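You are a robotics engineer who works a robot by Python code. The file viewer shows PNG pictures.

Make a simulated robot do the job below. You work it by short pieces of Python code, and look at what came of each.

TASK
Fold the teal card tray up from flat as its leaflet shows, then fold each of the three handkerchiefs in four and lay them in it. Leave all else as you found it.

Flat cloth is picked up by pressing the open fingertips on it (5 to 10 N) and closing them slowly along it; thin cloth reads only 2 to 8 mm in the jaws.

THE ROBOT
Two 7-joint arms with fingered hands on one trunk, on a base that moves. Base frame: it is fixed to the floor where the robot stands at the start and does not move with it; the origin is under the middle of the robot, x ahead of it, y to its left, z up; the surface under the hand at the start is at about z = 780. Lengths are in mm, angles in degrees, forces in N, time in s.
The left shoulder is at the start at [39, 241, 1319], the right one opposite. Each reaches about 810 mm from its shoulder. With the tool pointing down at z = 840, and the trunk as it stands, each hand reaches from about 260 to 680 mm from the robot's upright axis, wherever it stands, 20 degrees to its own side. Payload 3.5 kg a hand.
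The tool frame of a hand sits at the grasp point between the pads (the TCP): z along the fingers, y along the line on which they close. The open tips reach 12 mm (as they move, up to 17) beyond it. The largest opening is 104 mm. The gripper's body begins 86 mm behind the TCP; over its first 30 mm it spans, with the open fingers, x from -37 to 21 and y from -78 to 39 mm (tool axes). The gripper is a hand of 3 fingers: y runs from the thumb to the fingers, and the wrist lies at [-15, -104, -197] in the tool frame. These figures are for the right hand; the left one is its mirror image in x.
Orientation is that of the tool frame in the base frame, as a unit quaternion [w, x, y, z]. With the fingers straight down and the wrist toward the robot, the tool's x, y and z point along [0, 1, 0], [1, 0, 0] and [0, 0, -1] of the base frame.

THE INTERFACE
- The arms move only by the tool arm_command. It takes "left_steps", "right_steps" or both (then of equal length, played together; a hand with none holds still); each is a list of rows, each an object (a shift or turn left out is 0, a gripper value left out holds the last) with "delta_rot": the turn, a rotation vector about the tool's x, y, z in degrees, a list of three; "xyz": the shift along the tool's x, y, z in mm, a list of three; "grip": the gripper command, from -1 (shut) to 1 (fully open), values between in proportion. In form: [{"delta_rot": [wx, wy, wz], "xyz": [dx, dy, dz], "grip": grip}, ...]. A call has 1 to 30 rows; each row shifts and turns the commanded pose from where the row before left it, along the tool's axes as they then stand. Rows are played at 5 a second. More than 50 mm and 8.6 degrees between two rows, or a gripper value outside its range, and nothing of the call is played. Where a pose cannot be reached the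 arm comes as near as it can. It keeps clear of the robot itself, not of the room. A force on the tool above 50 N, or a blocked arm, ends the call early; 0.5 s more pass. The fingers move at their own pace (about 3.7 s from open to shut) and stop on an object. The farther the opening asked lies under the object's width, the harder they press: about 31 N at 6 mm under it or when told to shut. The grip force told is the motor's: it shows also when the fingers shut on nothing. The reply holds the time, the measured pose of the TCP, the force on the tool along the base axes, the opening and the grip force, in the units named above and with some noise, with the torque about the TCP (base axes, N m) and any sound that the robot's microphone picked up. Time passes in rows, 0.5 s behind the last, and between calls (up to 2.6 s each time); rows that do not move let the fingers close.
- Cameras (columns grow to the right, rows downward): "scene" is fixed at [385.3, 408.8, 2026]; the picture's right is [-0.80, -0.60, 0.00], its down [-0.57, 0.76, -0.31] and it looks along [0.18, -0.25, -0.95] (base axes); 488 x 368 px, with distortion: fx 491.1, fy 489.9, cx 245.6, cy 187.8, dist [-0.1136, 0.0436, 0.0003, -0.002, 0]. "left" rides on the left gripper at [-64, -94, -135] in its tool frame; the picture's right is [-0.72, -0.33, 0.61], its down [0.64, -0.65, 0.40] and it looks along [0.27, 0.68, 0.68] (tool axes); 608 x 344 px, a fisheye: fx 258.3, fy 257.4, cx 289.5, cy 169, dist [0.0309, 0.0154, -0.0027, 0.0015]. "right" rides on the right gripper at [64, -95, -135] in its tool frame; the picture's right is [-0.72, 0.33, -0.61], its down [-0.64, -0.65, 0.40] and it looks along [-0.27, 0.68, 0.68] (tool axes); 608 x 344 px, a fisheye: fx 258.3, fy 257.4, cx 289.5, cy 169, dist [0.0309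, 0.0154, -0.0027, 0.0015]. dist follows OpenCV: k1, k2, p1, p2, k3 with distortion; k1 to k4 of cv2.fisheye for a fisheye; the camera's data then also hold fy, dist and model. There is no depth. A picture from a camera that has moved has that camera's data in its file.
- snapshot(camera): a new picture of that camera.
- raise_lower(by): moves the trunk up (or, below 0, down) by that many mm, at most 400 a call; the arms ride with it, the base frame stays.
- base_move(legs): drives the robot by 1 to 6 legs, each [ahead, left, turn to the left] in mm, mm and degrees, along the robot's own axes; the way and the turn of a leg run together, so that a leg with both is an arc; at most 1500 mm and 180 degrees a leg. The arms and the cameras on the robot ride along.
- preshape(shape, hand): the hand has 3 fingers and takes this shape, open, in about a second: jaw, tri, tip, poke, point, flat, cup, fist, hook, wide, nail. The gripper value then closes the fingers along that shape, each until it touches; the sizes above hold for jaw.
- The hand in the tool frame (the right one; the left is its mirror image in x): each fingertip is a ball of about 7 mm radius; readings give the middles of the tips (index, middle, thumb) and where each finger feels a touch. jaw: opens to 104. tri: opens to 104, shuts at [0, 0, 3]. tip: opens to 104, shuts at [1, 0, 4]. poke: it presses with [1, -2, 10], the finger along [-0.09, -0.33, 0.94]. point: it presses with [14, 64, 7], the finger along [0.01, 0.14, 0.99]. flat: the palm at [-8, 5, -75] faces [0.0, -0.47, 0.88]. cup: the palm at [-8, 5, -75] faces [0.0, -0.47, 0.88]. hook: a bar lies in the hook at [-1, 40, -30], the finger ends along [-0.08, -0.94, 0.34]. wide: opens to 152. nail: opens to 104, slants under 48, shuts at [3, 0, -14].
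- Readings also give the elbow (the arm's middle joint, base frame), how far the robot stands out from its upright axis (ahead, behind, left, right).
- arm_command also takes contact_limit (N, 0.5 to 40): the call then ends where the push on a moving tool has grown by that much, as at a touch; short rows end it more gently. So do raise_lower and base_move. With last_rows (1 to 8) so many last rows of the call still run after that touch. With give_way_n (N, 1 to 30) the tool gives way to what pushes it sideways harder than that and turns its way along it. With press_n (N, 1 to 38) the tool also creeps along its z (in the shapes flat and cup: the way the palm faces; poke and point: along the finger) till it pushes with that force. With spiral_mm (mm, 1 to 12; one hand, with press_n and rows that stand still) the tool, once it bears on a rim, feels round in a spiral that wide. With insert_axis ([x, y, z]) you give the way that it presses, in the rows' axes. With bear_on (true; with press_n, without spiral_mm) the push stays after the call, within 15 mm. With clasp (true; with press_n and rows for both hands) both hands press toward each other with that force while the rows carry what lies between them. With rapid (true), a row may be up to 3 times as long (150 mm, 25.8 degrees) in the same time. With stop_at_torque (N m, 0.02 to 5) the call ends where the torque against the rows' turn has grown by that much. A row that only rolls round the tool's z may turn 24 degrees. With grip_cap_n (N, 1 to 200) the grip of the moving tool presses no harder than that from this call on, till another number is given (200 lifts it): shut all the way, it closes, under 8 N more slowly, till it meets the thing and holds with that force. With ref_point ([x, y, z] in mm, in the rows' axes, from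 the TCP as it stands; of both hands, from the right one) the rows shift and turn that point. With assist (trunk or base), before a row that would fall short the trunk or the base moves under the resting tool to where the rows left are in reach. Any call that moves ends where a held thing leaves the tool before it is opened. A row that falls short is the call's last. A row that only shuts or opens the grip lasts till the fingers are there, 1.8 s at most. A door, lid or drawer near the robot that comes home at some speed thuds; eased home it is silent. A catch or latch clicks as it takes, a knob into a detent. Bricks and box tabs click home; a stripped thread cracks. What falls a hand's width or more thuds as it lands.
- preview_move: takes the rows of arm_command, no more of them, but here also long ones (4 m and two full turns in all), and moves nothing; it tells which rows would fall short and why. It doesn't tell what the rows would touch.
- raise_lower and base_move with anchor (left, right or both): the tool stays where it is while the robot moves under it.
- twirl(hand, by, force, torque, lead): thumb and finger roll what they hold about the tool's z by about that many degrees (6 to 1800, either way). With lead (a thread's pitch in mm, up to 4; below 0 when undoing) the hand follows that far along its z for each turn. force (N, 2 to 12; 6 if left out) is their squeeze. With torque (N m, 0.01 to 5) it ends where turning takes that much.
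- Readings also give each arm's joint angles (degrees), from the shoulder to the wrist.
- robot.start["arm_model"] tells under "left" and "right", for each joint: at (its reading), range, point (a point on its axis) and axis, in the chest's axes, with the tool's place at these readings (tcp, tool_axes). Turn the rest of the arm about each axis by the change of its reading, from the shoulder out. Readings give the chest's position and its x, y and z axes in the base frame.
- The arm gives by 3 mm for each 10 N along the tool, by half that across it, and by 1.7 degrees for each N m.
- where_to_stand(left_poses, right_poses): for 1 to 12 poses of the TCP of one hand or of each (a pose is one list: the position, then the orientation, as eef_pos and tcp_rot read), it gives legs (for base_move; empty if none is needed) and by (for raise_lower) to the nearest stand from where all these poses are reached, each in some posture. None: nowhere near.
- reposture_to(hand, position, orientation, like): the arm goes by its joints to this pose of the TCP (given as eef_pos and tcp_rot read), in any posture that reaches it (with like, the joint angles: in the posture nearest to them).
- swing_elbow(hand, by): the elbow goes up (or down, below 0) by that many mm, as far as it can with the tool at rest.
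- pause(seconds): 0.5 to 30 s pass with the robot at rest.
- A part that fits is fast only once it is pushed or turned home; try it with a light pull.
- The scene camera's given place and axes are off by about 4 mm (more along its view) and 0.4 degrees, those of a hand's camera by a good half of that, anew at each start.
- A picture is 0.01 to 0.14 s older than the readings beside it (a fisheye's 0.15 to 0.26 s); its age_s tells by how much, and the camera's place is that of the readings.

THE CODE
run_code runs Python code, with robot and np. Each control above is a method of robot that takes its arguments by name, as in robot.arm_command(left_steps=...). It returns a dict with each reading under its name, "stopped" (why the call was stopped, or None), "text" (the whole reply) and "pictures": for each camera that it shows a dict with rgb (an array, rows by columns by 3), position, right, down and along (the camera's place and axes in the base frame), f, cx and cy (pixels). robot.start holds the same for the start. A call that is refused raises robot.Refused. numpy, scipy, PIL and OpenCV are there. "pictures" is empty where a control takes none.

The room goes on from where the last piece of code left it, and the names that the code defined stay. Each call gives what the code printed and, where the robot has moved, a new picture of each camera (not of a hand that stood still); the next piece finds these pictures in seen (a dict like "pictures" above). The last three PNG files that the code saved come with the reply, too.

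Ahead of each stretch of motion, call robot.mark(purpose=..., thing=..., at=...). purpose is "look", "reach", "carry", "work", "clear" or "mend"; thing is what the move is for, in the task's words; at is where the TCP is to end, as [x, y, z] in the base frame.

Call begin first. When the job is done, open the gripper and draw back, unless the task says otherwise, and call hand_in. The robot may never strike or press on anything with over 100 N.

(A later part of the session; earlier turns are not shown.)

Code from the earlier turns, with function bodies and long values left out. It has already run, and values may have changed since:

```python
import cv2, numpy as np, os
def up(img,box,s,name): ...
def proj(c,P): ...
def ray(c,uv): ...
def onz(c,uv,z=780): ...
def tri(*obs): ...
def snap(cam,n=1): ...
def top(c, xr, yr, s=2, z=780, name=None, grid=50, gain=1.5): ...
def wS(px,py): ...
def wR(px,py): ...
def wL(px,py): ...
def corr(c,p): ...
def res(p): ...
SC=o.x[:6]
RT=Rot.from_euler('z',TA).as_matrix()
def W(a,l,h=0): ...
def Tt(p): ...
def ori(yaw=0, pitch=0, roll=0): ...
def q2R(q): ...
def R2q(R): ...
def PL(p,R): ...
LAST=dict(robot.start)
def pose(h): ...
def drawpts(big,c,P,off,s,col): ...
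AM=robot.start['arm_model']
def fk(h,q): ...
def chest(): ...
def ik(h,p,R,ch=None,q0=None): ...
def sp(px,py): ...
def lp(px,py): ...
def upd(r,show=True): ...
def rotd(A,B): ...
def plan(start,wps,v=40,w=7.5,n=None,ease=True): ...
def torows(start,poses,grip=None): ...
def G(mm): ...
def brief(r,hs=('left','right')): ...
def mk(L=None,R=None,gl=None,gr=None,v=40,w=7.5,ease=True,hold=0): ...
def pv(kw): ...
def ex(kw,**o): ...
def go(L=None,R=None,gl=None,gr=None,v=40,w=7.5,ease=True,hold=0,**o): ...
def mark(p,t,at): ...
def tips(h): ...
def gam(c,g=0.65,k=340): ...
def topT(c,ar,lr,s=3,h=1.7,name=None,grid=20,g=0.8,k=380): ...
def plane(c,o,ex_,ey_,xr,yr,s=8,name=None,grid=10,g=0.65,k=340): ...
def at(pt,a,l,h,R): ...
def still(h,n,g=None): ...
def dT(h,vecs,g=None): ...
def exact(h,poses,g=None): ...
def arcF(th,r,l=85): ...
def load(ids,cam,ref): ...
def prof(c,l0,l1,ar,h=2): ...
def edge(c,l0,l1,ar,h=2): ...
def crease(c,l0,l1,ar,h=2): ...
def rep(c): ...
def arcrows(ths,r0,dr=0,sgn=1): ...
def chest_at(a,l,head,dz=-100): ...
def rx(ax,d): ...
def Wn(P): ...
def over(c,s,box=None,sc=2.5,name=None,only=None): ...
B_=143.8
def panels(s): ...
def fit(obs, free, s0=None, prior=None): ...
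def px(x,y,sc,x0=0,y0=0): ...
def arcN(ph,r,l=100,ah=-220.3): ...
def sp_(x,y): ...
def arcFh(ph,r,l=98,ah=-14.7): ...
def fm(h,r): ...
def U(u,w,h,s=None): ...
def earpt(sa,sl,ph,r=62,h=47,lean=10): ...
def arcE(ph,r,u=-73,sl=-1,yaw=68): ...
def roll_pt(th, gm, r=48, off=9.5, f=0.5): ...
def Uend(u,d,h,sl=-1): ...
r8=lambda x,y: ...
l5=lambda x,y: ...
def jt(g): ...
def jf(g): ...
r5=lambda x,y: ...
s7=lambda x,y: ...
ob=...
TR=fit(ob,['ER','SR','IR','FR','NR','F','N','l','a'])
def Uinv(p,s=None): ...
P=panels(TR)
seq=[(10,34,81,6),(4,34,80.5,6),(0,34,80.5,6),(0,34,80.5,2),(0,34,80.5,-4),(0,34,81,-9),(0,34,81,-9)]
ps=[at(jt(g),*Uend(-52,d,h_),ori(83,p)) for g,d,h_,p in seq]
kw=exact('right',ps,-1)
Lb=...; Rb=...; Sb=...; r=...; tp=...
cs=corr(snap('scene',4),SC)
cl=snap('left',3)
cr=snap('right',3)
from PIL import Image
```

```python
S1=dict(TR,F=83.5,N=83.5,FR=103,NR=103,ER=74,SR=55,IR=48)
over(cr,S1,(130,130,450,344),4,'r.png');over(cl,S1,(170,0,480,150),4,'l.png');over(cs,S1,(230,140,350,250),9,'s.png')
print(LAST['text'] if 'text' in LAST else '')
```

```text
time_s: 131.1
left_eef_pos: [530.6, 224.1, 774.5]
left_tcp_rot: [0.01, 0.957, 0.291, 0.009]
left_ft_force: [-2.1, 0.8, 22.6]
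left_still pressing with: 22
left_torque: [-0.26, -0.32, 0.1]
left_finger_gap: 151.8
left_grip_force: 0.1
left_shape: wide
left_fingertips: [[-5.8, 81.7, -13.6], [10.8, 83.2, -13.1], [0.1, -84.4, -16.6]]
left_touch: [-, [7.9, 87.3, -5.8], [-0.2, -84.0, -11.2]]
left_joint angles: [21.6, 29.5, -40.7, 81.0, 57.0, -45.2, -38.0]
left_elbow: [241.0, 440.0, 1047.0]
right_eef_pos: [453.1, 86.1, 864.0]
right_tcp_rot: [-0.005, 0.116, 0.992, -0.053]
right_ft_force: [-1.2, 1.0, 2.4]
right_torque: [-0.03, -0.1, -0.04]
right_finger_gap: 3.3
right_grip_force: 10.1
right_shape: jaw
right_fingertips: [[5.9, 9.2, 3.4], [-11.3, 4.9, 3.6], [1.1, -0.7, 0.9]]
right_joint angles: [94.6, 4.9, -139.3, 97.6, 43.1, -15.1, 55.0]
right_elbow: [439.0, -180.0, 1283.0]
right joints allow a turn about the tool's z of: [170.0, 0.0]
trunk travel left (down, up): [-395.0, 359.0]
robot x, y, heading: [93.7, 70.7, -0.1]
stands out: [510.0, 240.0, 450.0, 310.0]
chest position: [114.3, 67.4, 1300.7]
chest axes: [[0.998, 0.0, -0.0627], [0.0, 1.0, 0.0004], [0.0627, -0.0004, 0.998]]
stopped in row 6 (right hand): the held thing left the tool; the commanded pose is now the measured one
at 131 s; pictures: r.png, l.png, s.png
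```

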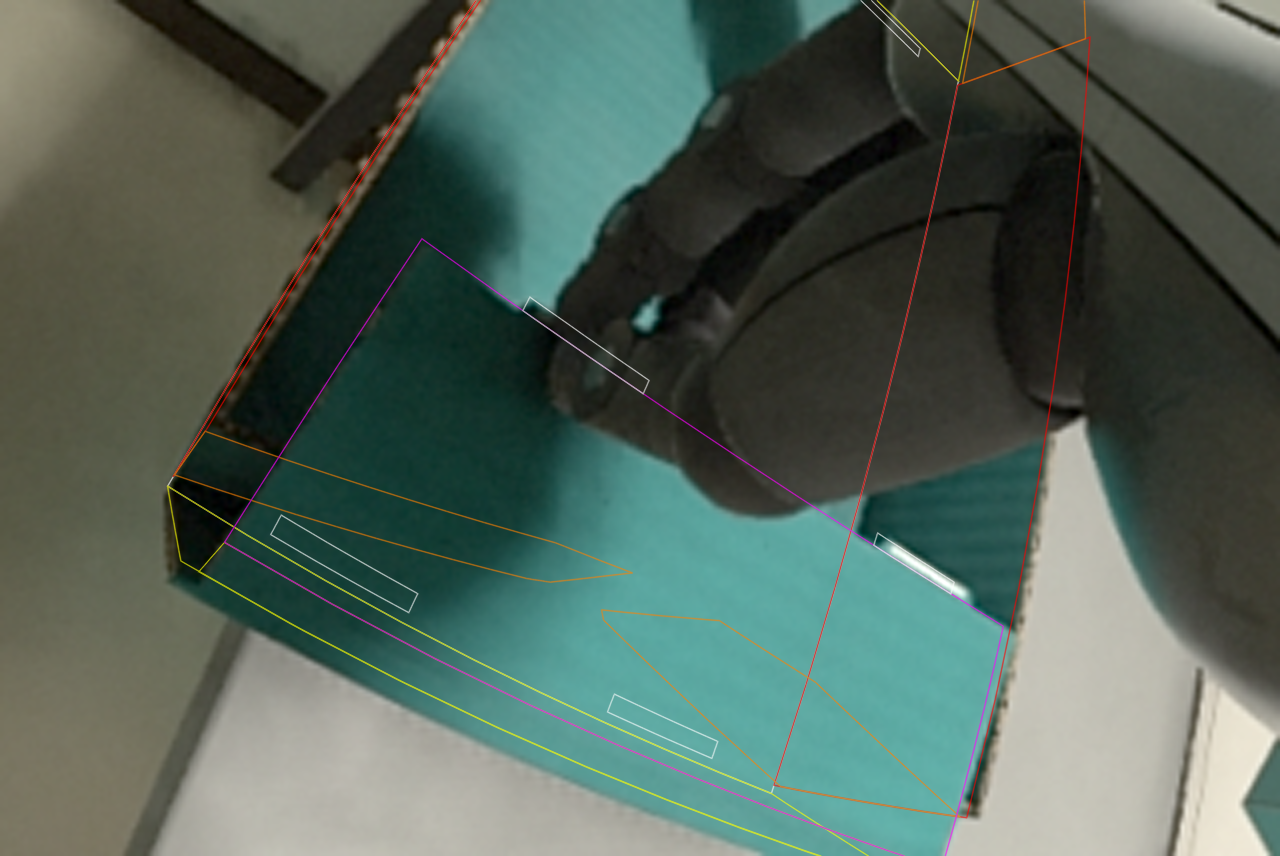

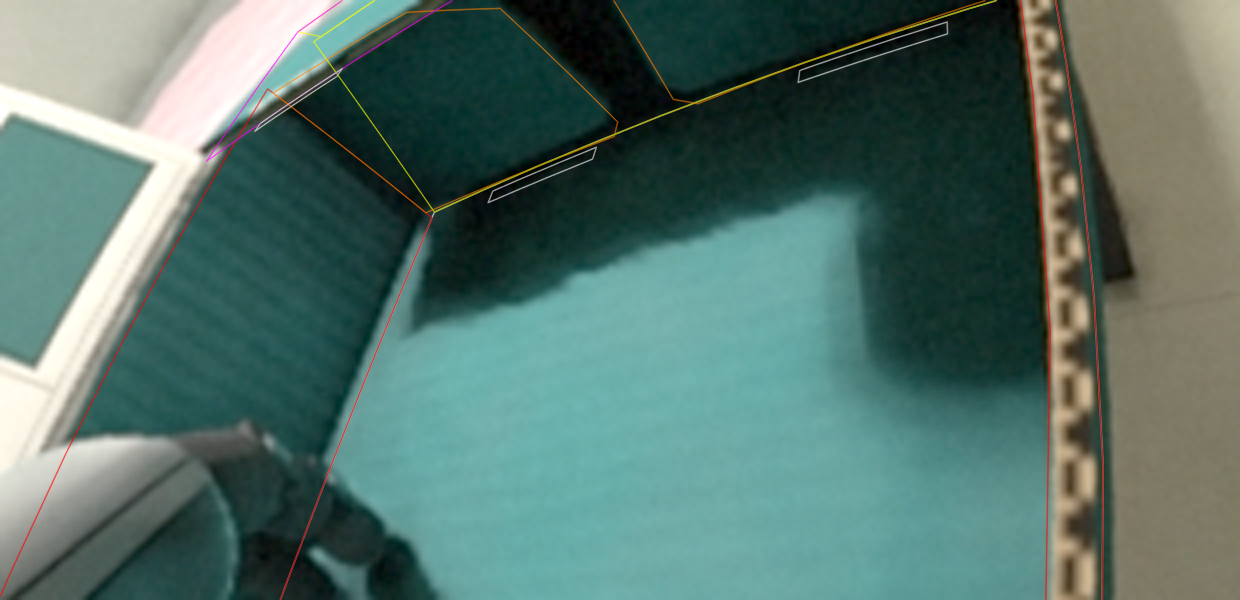

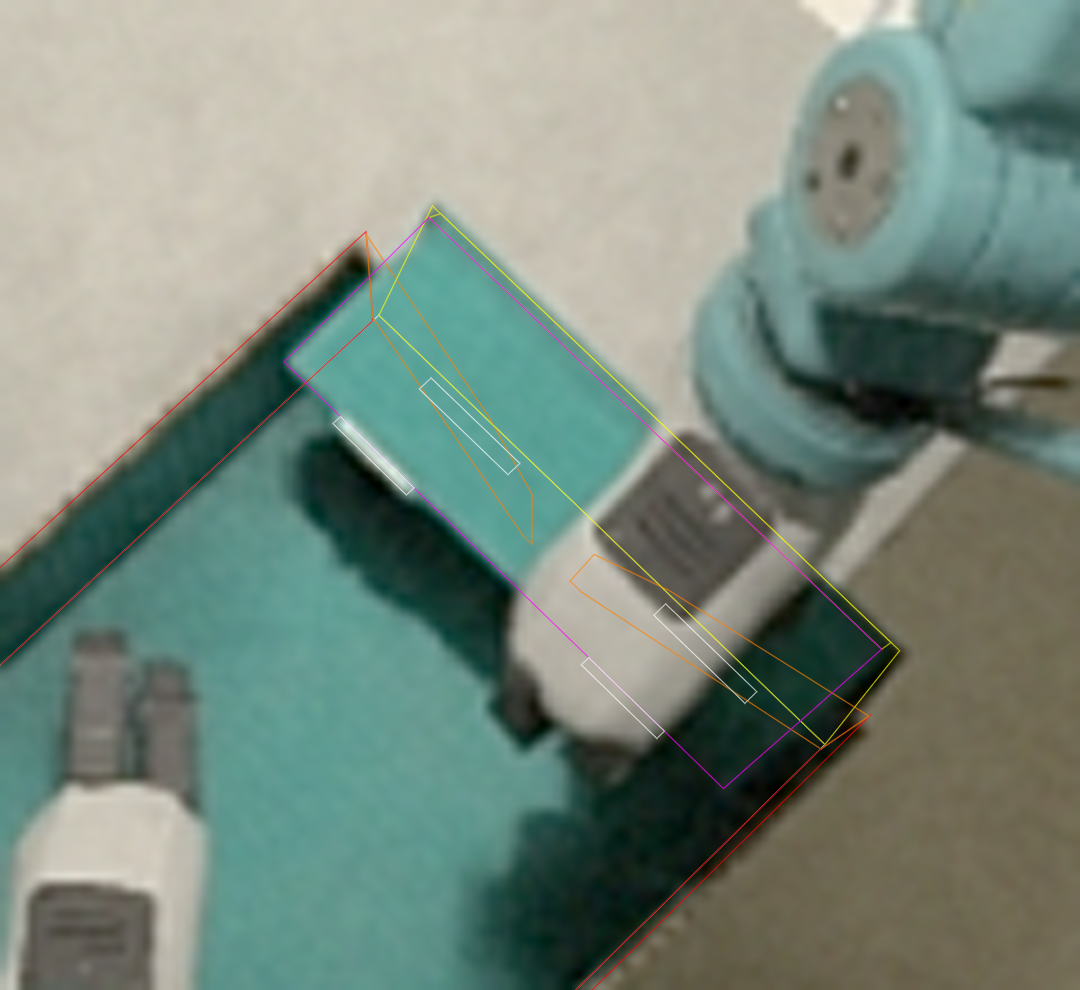

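```python
TR.update(S1)
def fpose(u,d,h,g,pit,yaw=83,sl=-1,roll=0):
    R=ori(yaw,pit,roll);f=np.array(jf(g),float)
    if sl>0: f[0]*=-1
    return at(f,*Uend(u,d,h,sl),R)
def thumb_of(ps,g,sl=-1):
    v=Uinv(Tt(ps[0]+ps[1]@np.array(jt(g))));return np.array([v[0],B_-sl*v[1],v[2]]).round(1)
def fromtips(u,F,Tb,yaw=83,sl=-1):
    # finger centre F=(d,h), thumb centre Tb=(d,h) -> pose, opening
    dd,dh=F[0]-Tb[0],F[1]-Tb[1];D=np.hypot(dd,dh);g=D-15.4
    pit=np.degrees(np.arctan2(dh,dd))+np.degrees(1.2/D)
    return fpose(u,F[0],F[1],g,pit,yaw,sl),g,pit
gs=np.r_[np.linspace(7,68,15),68,68,68];pits=np.r_[np.interp(gs[:15],[7,45,58,68],[-8.5,-4,0,7]),13.5,20,24]
A1=[fpose(-47.5,np.interp(i,[0,17],[50.5,50]),np.interp(i,[0,17],[79.3,77.5]),g,p) for i,(g,p) in enumerate(zip(gs,pits))]
for ps,g,p in zip(A1,gs,pits): print(round(g,1),round(p,1),thumb_of(ps,g),Tt(ps[0]).round(1))
kwA=exact('right',A1,[G(g) for g in gs]);pv(kwA)
# the later fold
seq=[((50,77),(-20,45)),((50,76),(-14,45)),((50,75),(-9,45))]
for gm in (100,110,120,130,140,150,160,170,178):
    r=np.interp(gm,[90,180],[44,40]);seq.append((roll_pt(90,gm,r,8.5),(-8.5,np.interp(gm,[90,130,180],[45,38,27]))))
B1=[fromtips(-47.5,F,Tb) for F,Tb in seq]
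for (F,Tb),b in zip(seq,B1): print(np.round(F,1),np.round(Tb,1),round(b[1],1),round(b[2],1))
kw=exact('right',A1+[b[0] for b in B1]);pv(kw)
q=None
for ps in A1[::4]+[b[0] for b in B1]:
    e,q,el=ik('right',*ps,q0=q);print(round(e,1),q.round(),el.round())
print(AM['right']['range'])
```

```text
7.0 -8.5 [-51.2  28.7  83.8] [-168.1 -106.6   84.7]
11.4 -8.0 [-51.5  24.4  84.1] [-168.3 -108.8   84.8]
15.7 -7.5 [-51.8  20.   84.3] [-168.6 -111.1   84.8]
20.1 -7.0 [-52.1  15.6  84.5] [-168.9 -113.3   84.9]
24.4 -6.4 [-52.4  11.2  84.5] [-169.1 -115.5   84.9]
28.8 -5.9 [-52.7   6.8  84.5] [-169.4 -117.8   84.8]
33.1 -5.4 [-53.    2.4  84.4] [-169.7 -120.    84.7]
37.5 -4.9 [-53.3  -2.   84.3] [-170.  -122.2   84.6]
41.9 -4.4 [-53.6  -6.5  84. ] [-170.2 -124.5   84.4]
46.2 -3.6 [-53.9 -10.9  83.4] [-170.5 -126.7   84.1]
50.6 -2.3 [-54.2 -15.4  82.1] [-170.8 -129.    83.3]
54.9 -0.9 [-54.5 -19.8  80.5] [-171.1 -131.3   82.5]
59.3 0.9 [-54.8 -24.2  78.1] [-171.3 -133.7   81.2]
63.6 3.9 [-55.1 -28.5  73.7] [-171.6 -136.    79. ]
68.0 7.0 [-55.3 -32.5  68.8] [-171.9 -138.1   76.5]
68.0 13.5 [-55.2 -31.   59.4] [-171.8 -137.8   71.7]
68.0 20.0 [-55.1 -28.4  50.2] [-171.7 -136.9   67. ]
68.0 24.0 [-54.9 -26.4  44.7] [-171.6 -136.1   64.1]
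preview 18 rows: every row is in reach
right fingertips at the last pose, as now bent (base frame): [[442.0, 64.0, 845.0], [458.0, 57.0, 843.0], [445.0, 53.0, 843.0]]
[50 77] [-20  45] 61.6 25.5
[50 76] [-14  45] 55.7 26.8
[50 75] [-9 45] 50.8 28.0
[50.9 70.8] [-8.5 43.2] 50.0 25.9
[50.4 62.6] [-8.5 41.5] 47.2 20.8
[48.6 54.8] [-8.5 39.8] 43.6 15.9
[45.5 47.5] [-8.5 38. ] 39.4 11.2
[41.4 40.9] [-8.5 35.8] 34.7 7.2
[36.2 35.2] [-8.5 33.6] 29.4 3.5
[30.3 30.5] [-8.5 31.4] 23.5 0.4
[23.9 26.9] [-8.5 29.2] 17.0 -2.0
[18.4 24.9] [-8.5 27.4] 11.6 -2.9
preview 30 rows: every row is in reach
right fingertips at the last pose, as now bent (base frame): [[443.0, 58.0, 806.0], [458.0, 50.0, 806.0], [445.0, 47.0, 808.0]]
0.0 [  97.    2. -142.   97.   47.  -14.   55.] [-157. -354.  516.]
0.0 [  95.    7. -140.   99.   42.  -15.   55.] [-154. -380.  505.]
0.0 [  93.   12. -138.  101.   38.  -16.   54.] [-155. -404.  494.]
0.0 [  87.   20. -133.  103.   29.  -16.   52.] [-163. -447.  468.]
0.0 [  63.   36. -111.   99.   15.   -2.   40.] [-223. -527.  378.]
0.0 [  56.   37. -105.   95.   13.    5.   37.] [-241. -533.  357.]
0.0 [  55.   37. -104.   94.   13.    6.   36.] [-245. -533.  352.]
0.0 [  53.   37. -103.   93.   13.    8.   35.] [-248. -532.  347.]
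0.0 [  55.   36. -105.   94.   13.    5.   36.] [-242. -528.  352.]
0.0 [  60.   34. -110.   95.   15.   -0.   38.] [-226. -517.  365.]
0.0 [  65.   31. -115.   96.   18.   -5.   40.] [-211. -504.  378.]
0.0 [  69.   28. -119.   96.   22.   -8.   41.] [-198. -489.  392.]
0.0 [  73.   25. -123.   96.   25.  -11.   42.] [-188. -474.  404.]
0.0 [  76.   22. -127.   95.   29.  -13.   43.] [-179. -458.  415.]
0.0 [  78.   19. -130.   95.   32.  -14.   44.] [-173. -445.  424.]
0.0 [  80.   17. -132.   94.   35.  -15.   44.] [-169. -434.  431.]
0.0 [  81.   17. -133.   94.   35.  -15.   44.] [-168. -431.  433.]
[[-66.0, 170.0], [-23.0, 147.0], [-147.0, 147.0], [2.0, 144.0], [-164.0, 164.0], [-115.0, 115.0], [-172.0, 172.0]]
at 131 s; pictures: scene
```

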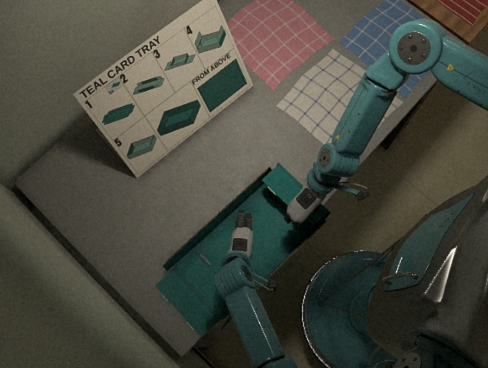

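```python
mark('work','teal card tray: right inner wall',A1[-1][0])
r=ex(kwA,grip_cap_n=15);print(tp())
cr=snap('right',2);cl=snap('left',2)
over(cr,TR,(130,100,450,344),4,'r.png');over(cl,TR,(170,0,480,150),4,'l.png')
```

```text
t 135.3 stopped: None
  right T [-172.  -135.8   64.9] F(T) [-1.2  1.8  3.6] gap 67.4 gf 0.1 elb [-235. -533.  363.] q [58, 38, -107, 96, 17, 3, 34]
   > left_still pressing with: 22
   > left_touch: [-, [8.0, 86.9, -5.0], [0.0, -84.0, -11.4]]
   > right_touch: [-, [-9.5, 43.3, 12.0], -]
   > right joints allow a turn about the tool's z of: [110.0, -260.0]
[(-56.6, 50.6, 78.0), (-38.6, 51.6, 78.7), (-55.2, -25.3, 45.2)]
at 135 s; pictures: scene, right, r.png, l.png
```

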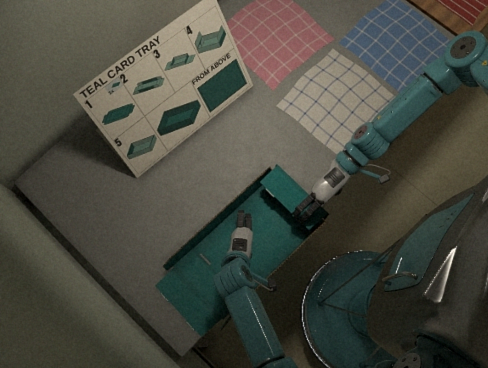

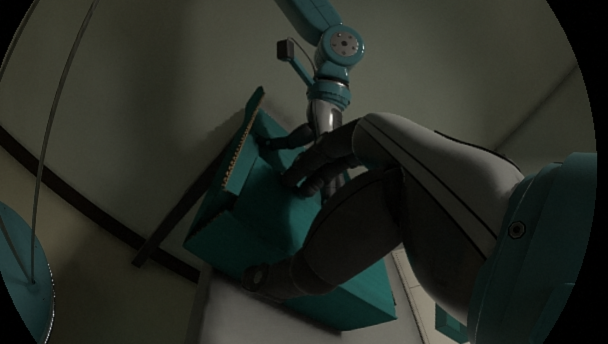

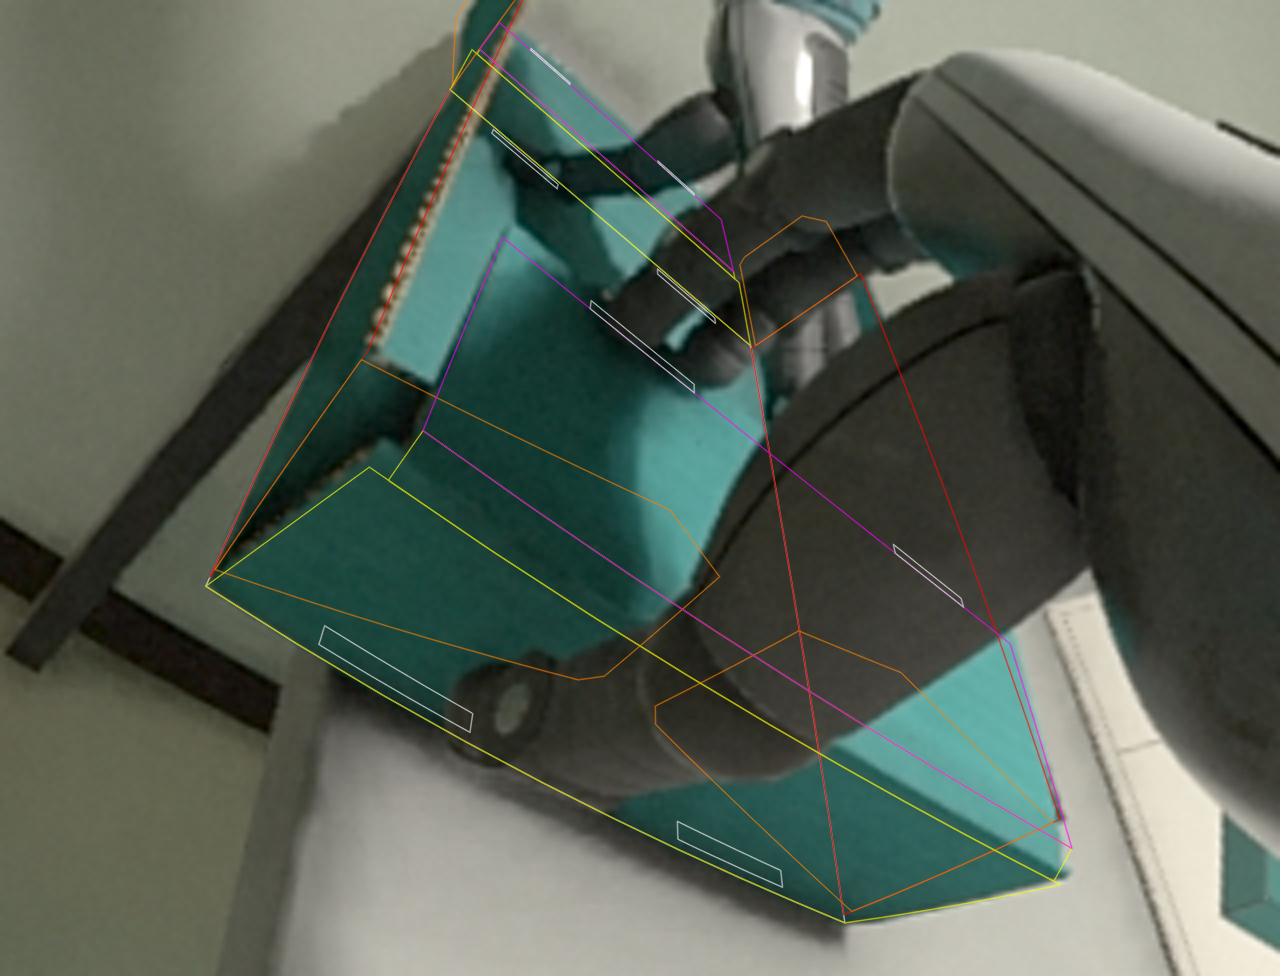

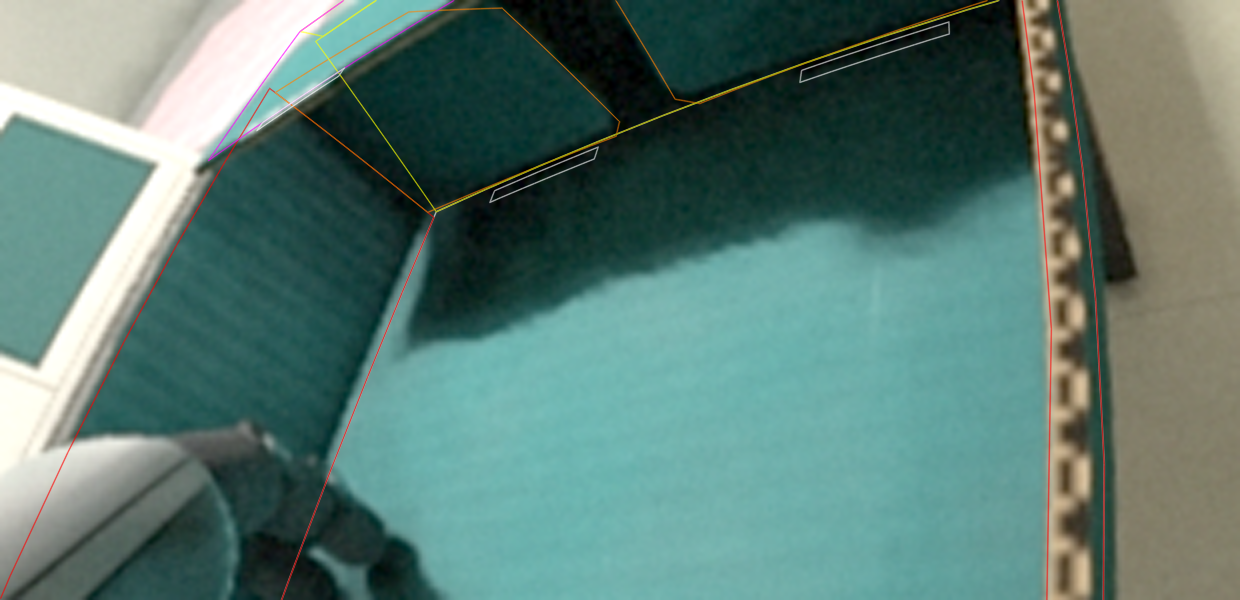

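```python
seq=[((50,77.3),(-22,45)),((50,77),(-17.5,45)),((50,76.5),(-13,45)),((50.3,75),(-9,44.5))]
for gm in (100,110,118,126,133,140):
    r_=np.interp(gm,[90,180],[44,40]);seq.append((roll_pt(90,gm,r_,8.5),(-8.5,np.interp(gm,[90,130,180],[45,38,27]))))
B1=[fromtips(-47.5,F,Tb) for F,Tb in seq]
print([(round(b[1],1),round(b[2],1)) for b in B1])
kw=exact('right',[b[0] for b in B1],[G(b[1]) for b in B1])
mark('work','teal card tray: right inner wall',B1[-1][0][0])
r=ex(kw,contact_limit=15);print(tp())
cr=snap('right',2);cl=snap('left',2)
S1=dict(TR,F=88,N=88,FR=92,NR=92,ER=90,SR=70,IR=70)
over(cr,S1,(130,100,450,344),4,'r.png');over(cl,S1,(170,0,480,150),4,'l.png')
```

```text
[(np.float64(63.5), np.float64(25.0)), (np.float64(59.3), np.float64(26.3)), (np.float64(55.0), np.float64(27.5)), (np.float64(51.3), np.float64(28.2)), (np.float64(50.0), np.float64(25.9)), (np.float64(47.2), np.float64(20.8)), (np.float64(44.4), np.float64(16.9)), (np.float64(41.2), np.float64(13.1)), (np.float64(38.1), np.float64(10.0)), (np.float64(34.7), np.float64(7.2))]
t 137.3 stopped: stopped in row 8 (right hand): the force on the tool changed by as much as was asked; the commanded pose now lies on the row's line, as far along as the tool got
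  right T [-169.9 -126.2   61.9] F(T) [-1.3 -2.   0.8] gap 41.8 gf 4.9 elb [-230. -522.  362.] q [59, 35, -108, 96, 18, 1, 34]
   > left_still pressing with: 22
   > left_touch: [-, [8.6, 86.3, -6.3], [-0.3, -83.9, -10.9]]
   > right_touch: [[8.5, 27.1, 10.7], [-10.8, 28.4, 11.8], [-0.1, -21.4, 4.9]]
   > right joints allow a turn about the tool's z of: [110.0, -260.0]
   > stopped in row 8 (right hand): the force on the tool changed by as much as was asked; the commanded pose now lies on the row's line, as far along as the tool got
[(-55.6, 47.1, 69.2), (-38.0, 48.2, 69.6), (-52.5, -3.6, 48.4)]
at 137 s; pictures: scene, right, r.png, l.png
```

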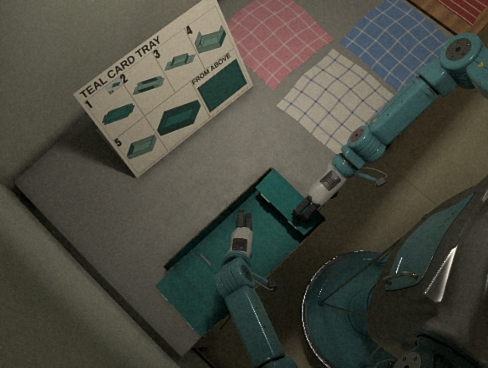

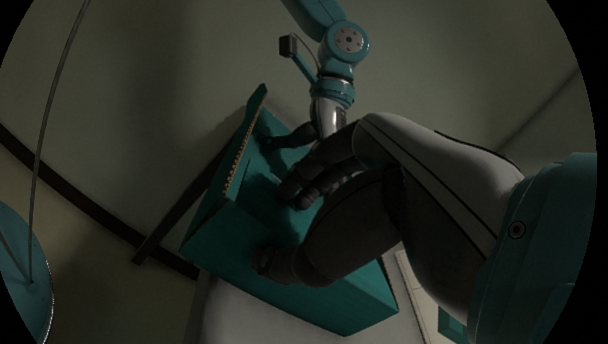

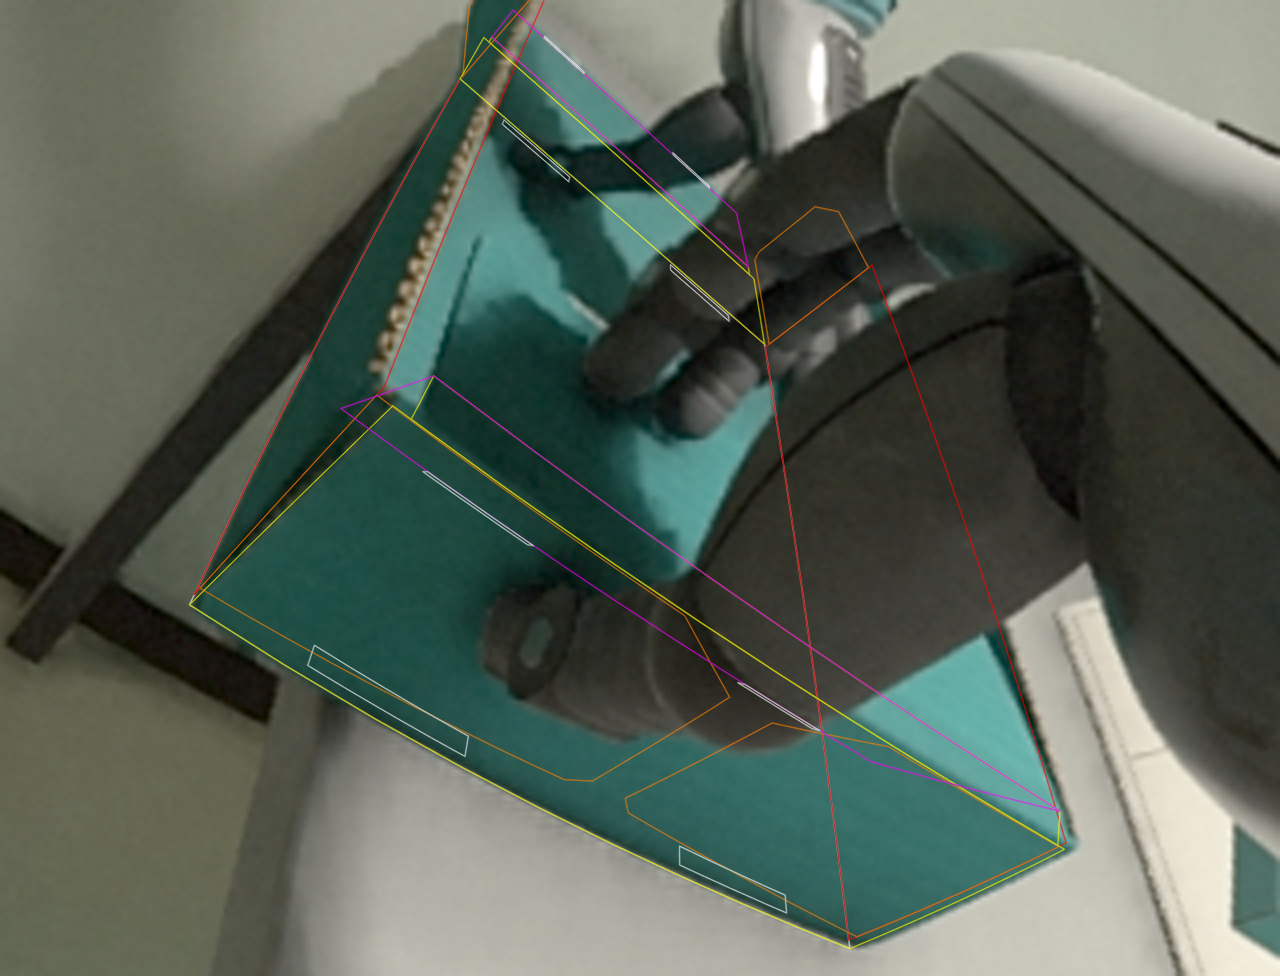

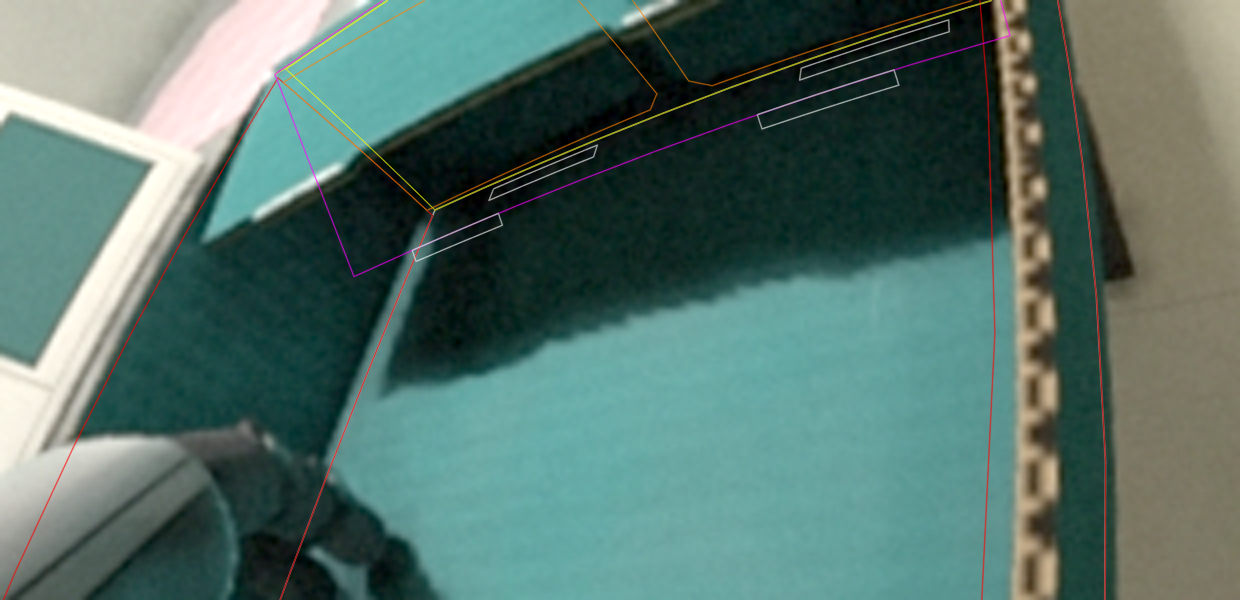

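```python
cl=snap('left',12);cr=snap('right',4);cs=corr(snap('scene',4),SC)
im=np.clip((cl['flt']/255.)**0.6*900-40,0,255).astype(np.uint8)
up(im,(200,0,450,90),5,'l.png')
S1=dict(TR,F=85,N=86,FR=100,NR=100,ER=92,SR=50,IR=52)
over(cl,S1,(200,0,450,90),5,'l2.png')
over(cr,S1,(160,130,420,344),4.5,'r.png')
```

```text
at 137 s; pictures: l.png, l2.png, r.png
```

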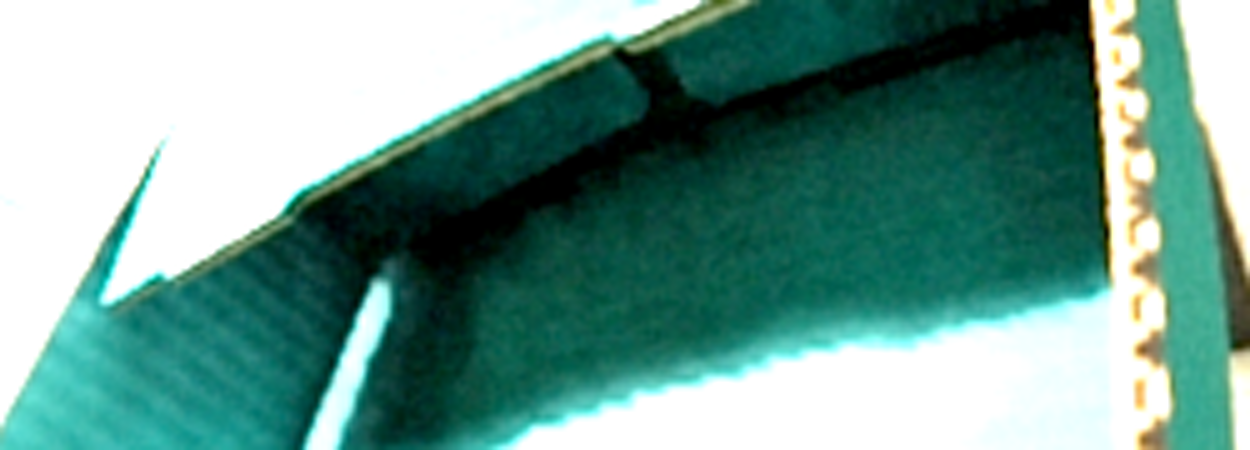

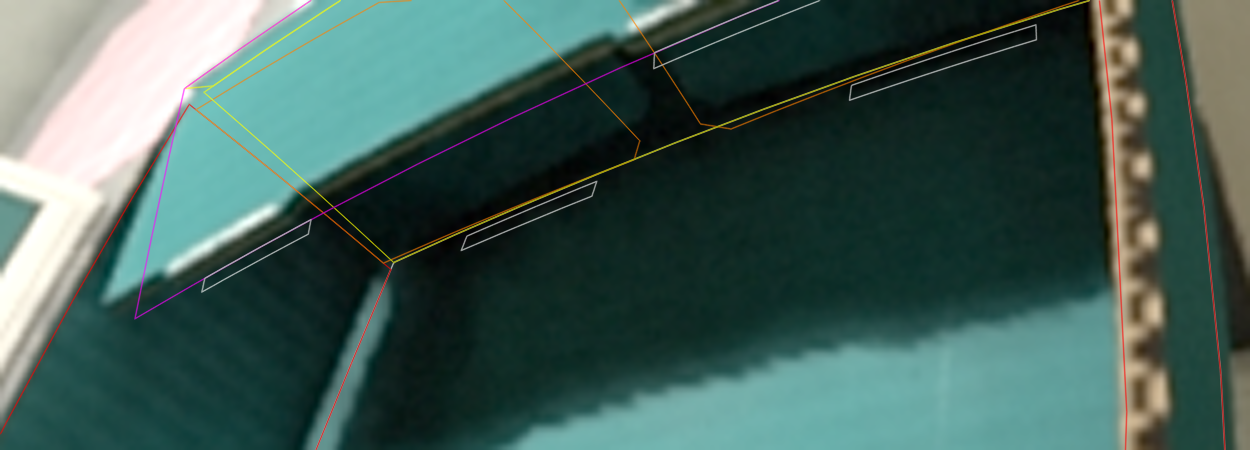

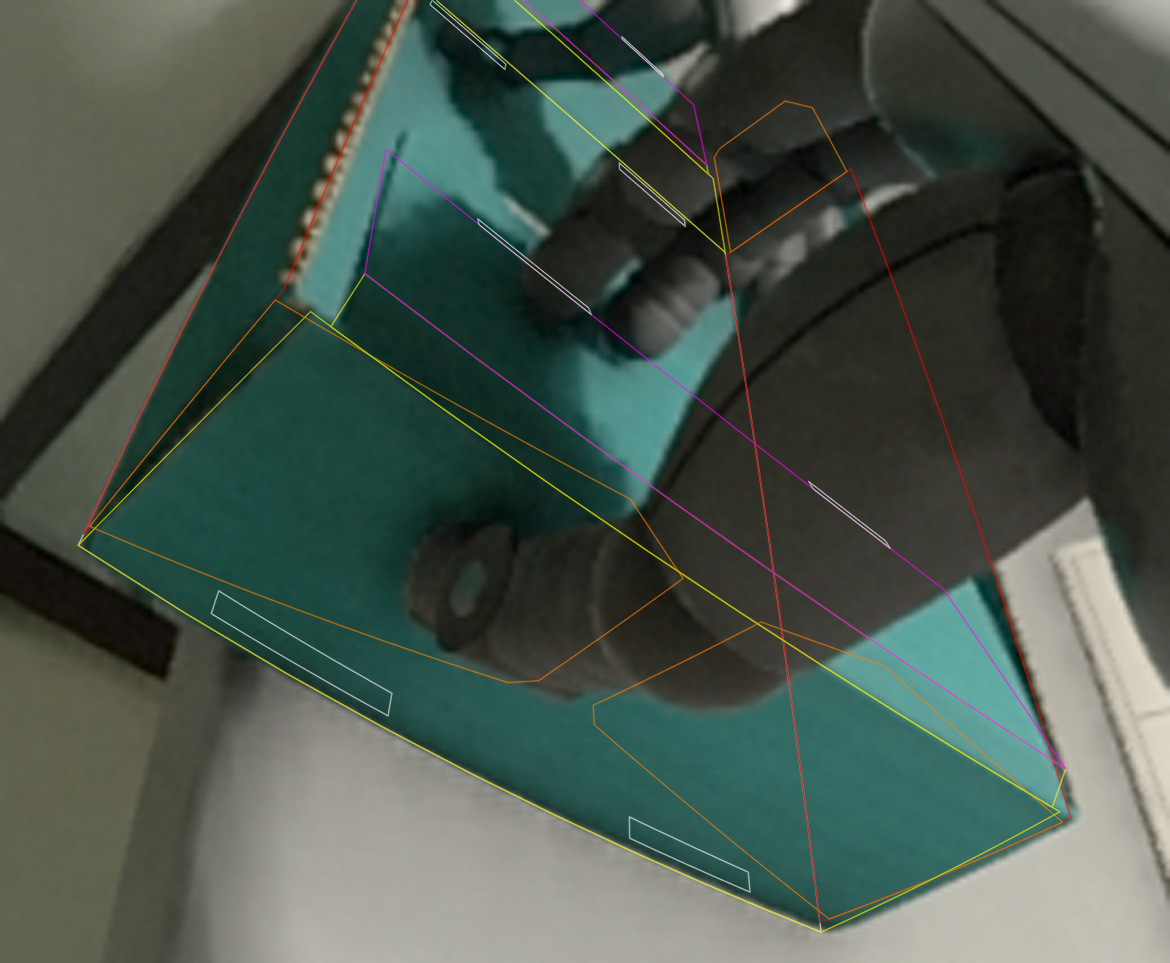

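```python
L_=lambda x,y:px(x,y,5,200,0);R_=lambda x,y:px(x,y,4.5,160,130)
obs=[(cl,L_(104,302),'IR',1),(cl,L_(163,140),'IR',0,1),(cl,L_(450,115),'IR',1,2),(cl,L_(600,42),'IR',1,2),
(cl,L_(550,172),'FR',5,0),(cl,L_(620,133),'FR',5,0),(cl,L_(642,85),'FR',3,4),
(cl,L_(740,102),'NR',5,0),(cl,L_(900,48),'NR',5,0),(cl,L_(660,70),'NR',3,4),
(cl,L_(60,330),'F',1,2),(cl,L_(120,210),'F',1,2),(cl,L_(1118,100),'N',1,2),(cl,L_(1145,400),'N',1,2),
(cr,R_(403,130),'IR',2),(cr,R_(375,235),'IR',2,3),(cr,R_(348,305),'SR',2,3),(cr,R_(975,578),'IR',1),(cr,R_(1030,720),'IR',0,1),
(cr,R_(220,400),'ER',2,3),(cr,R_(950,880),'ER',0,1),(cr,R_(80,545),'ER',3),(cr,R_(822,930),'ER',0),(cr,R_(1076,817),'ER',1),
(cr,R_(290,275),'N',1,2),(cr,R_(395,20),'N',1,2),(cr,R_(1040,700),'F',1,2)]
S2=fit(obs,['F','N','FR','NR','ER','SR','IR','l','a'],S1)
over(cl,S2,(200,0,450,90),5,'l2.png');over(cr,S2,(160,130,420,344),4.5,'r.png')
p,R=pose('right');print(np.degrees(np.arcsin((RT.T@R)[2,1])))
```

```text
{'F': np.float64(85.3), 'N': np.float64(84.3), 'FR': np.float64(90.4), 'NR': np.float64(97.6), 'ER': np.float64(89.7), 'SR': np.float64(65.9), 'IR': np.float64(31.1), 'l': np.float64(-5.7), 'a': np.float64(-111.0)} rms 0.77
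22.799720942450566
at 137 s; pictures: l2.png, r.png
```

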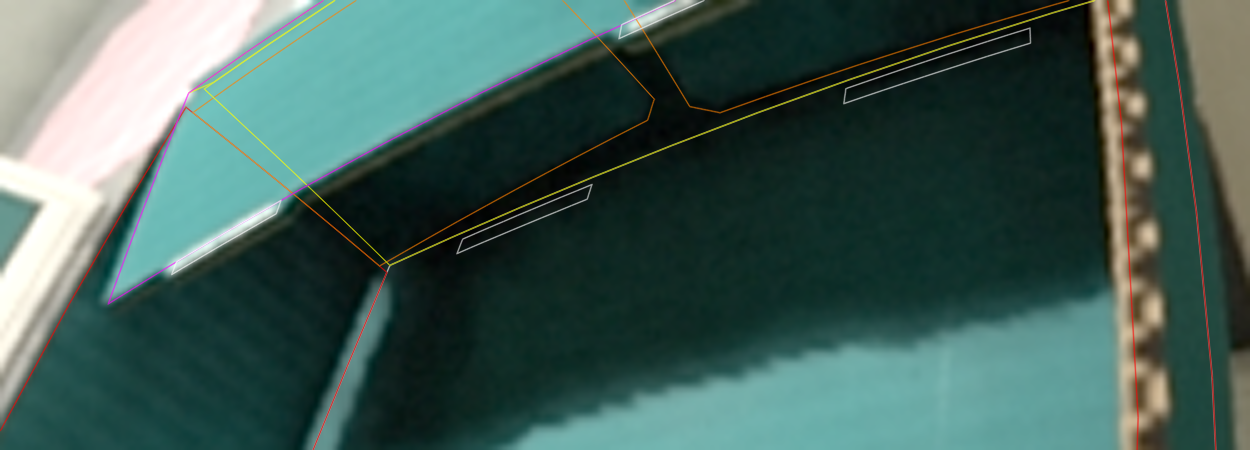

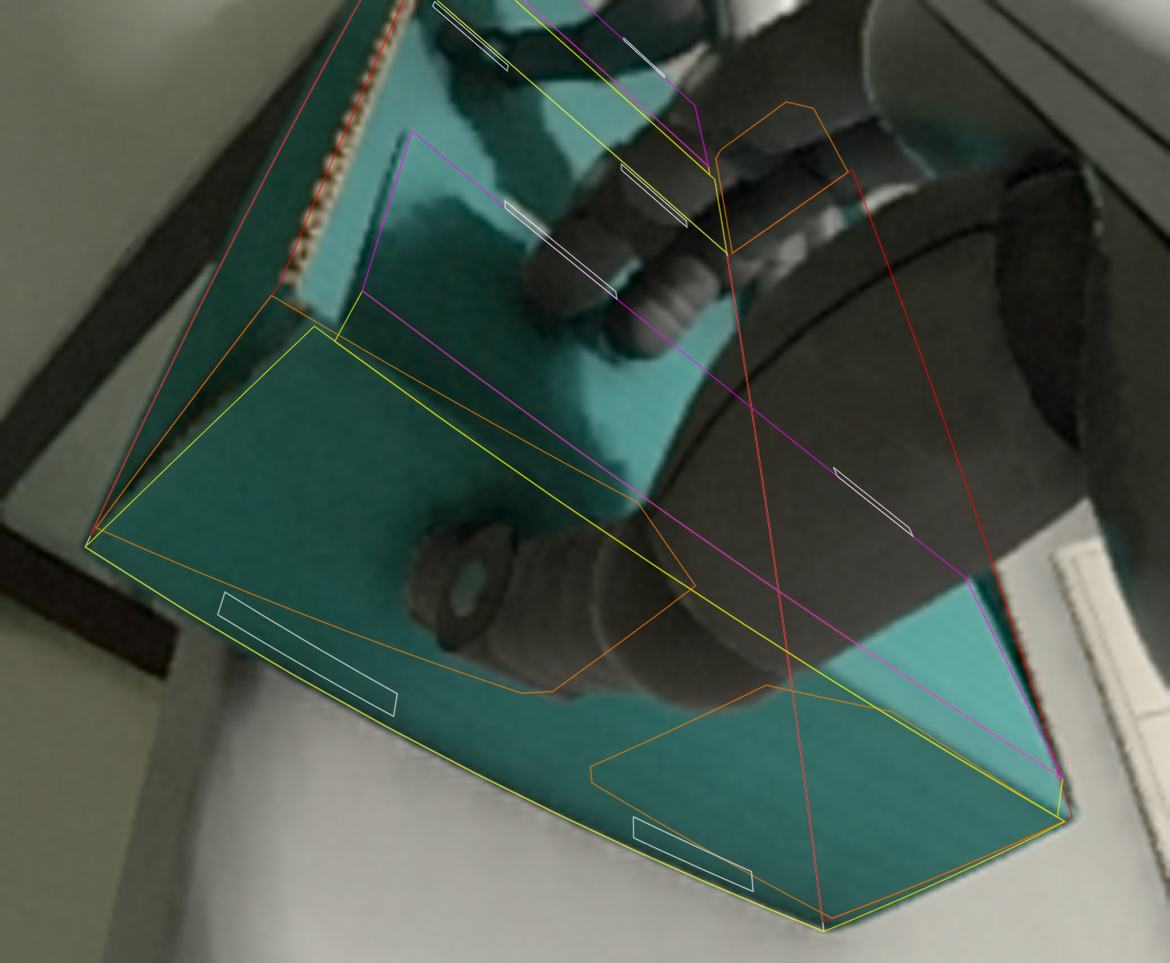

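```python
TR.update(S2);TR.update(a=-111.6,l=-5.7)
g0=41.8
def fromF(u,F,g,pit,yaw=83,sl=-1): return fpose(u,F[0],F[1],g,pit,yaw,sl)
B2=[fromF(-47,F,g0,p) for F,p in [((48.3,66),21),((49,62),18.5),((49.4,58),16),((49.5,54.5),13.5),((49.3,51),11)]]
for b in B2: print(thumb_of(b,g0))
mark('work','teal card tray: right inner wall',B2[-1][0])
r=ex(exact('right',B2),contact_limit=28);print(tp())
cr=snap('right',2);cl=snap('left',4)
S1=dict(TR,SR=85,IR=35)
over(cr,S1,(130,100,450,344),4,'r.png');over(cl,S1,(200,0,450,90),5,'l.png')
```

```text
[-52.9  -5.3  46.6]
[-52.9  -5.3  45. ]
[-53.   -5.6  43.4]
[-53.   -6.1  42.3]
[-53.   -6.8  41.3]
t 138.8 stopped: None
  right T [-168.7 -124.4   51.5] F(T) [0.3 0.5 5. ] gap 40.4 gf 0.1 elb [-195. -487.  393.] q [70, 28, -119, 96, 24, -9, 39]
   > left_still pressing with: 22
   > left_touch: [-, [8.3, 86.6, -5.5], [0.5, -84.0, -10.1]]
   > right_touch: [-, [-14.7, 25.6, 11.7], [0.5, -22.8, 4.4]]
   > right joints allow a turn about the tool's z of: [140.0, -280.0]
[(-54.6, 51.2, 53.5), (-37.6, 49.7, 53.6), (-52.4, -5.6, 43.3)]
at 139 s; pictures: scene, right, r.png, l.png
```

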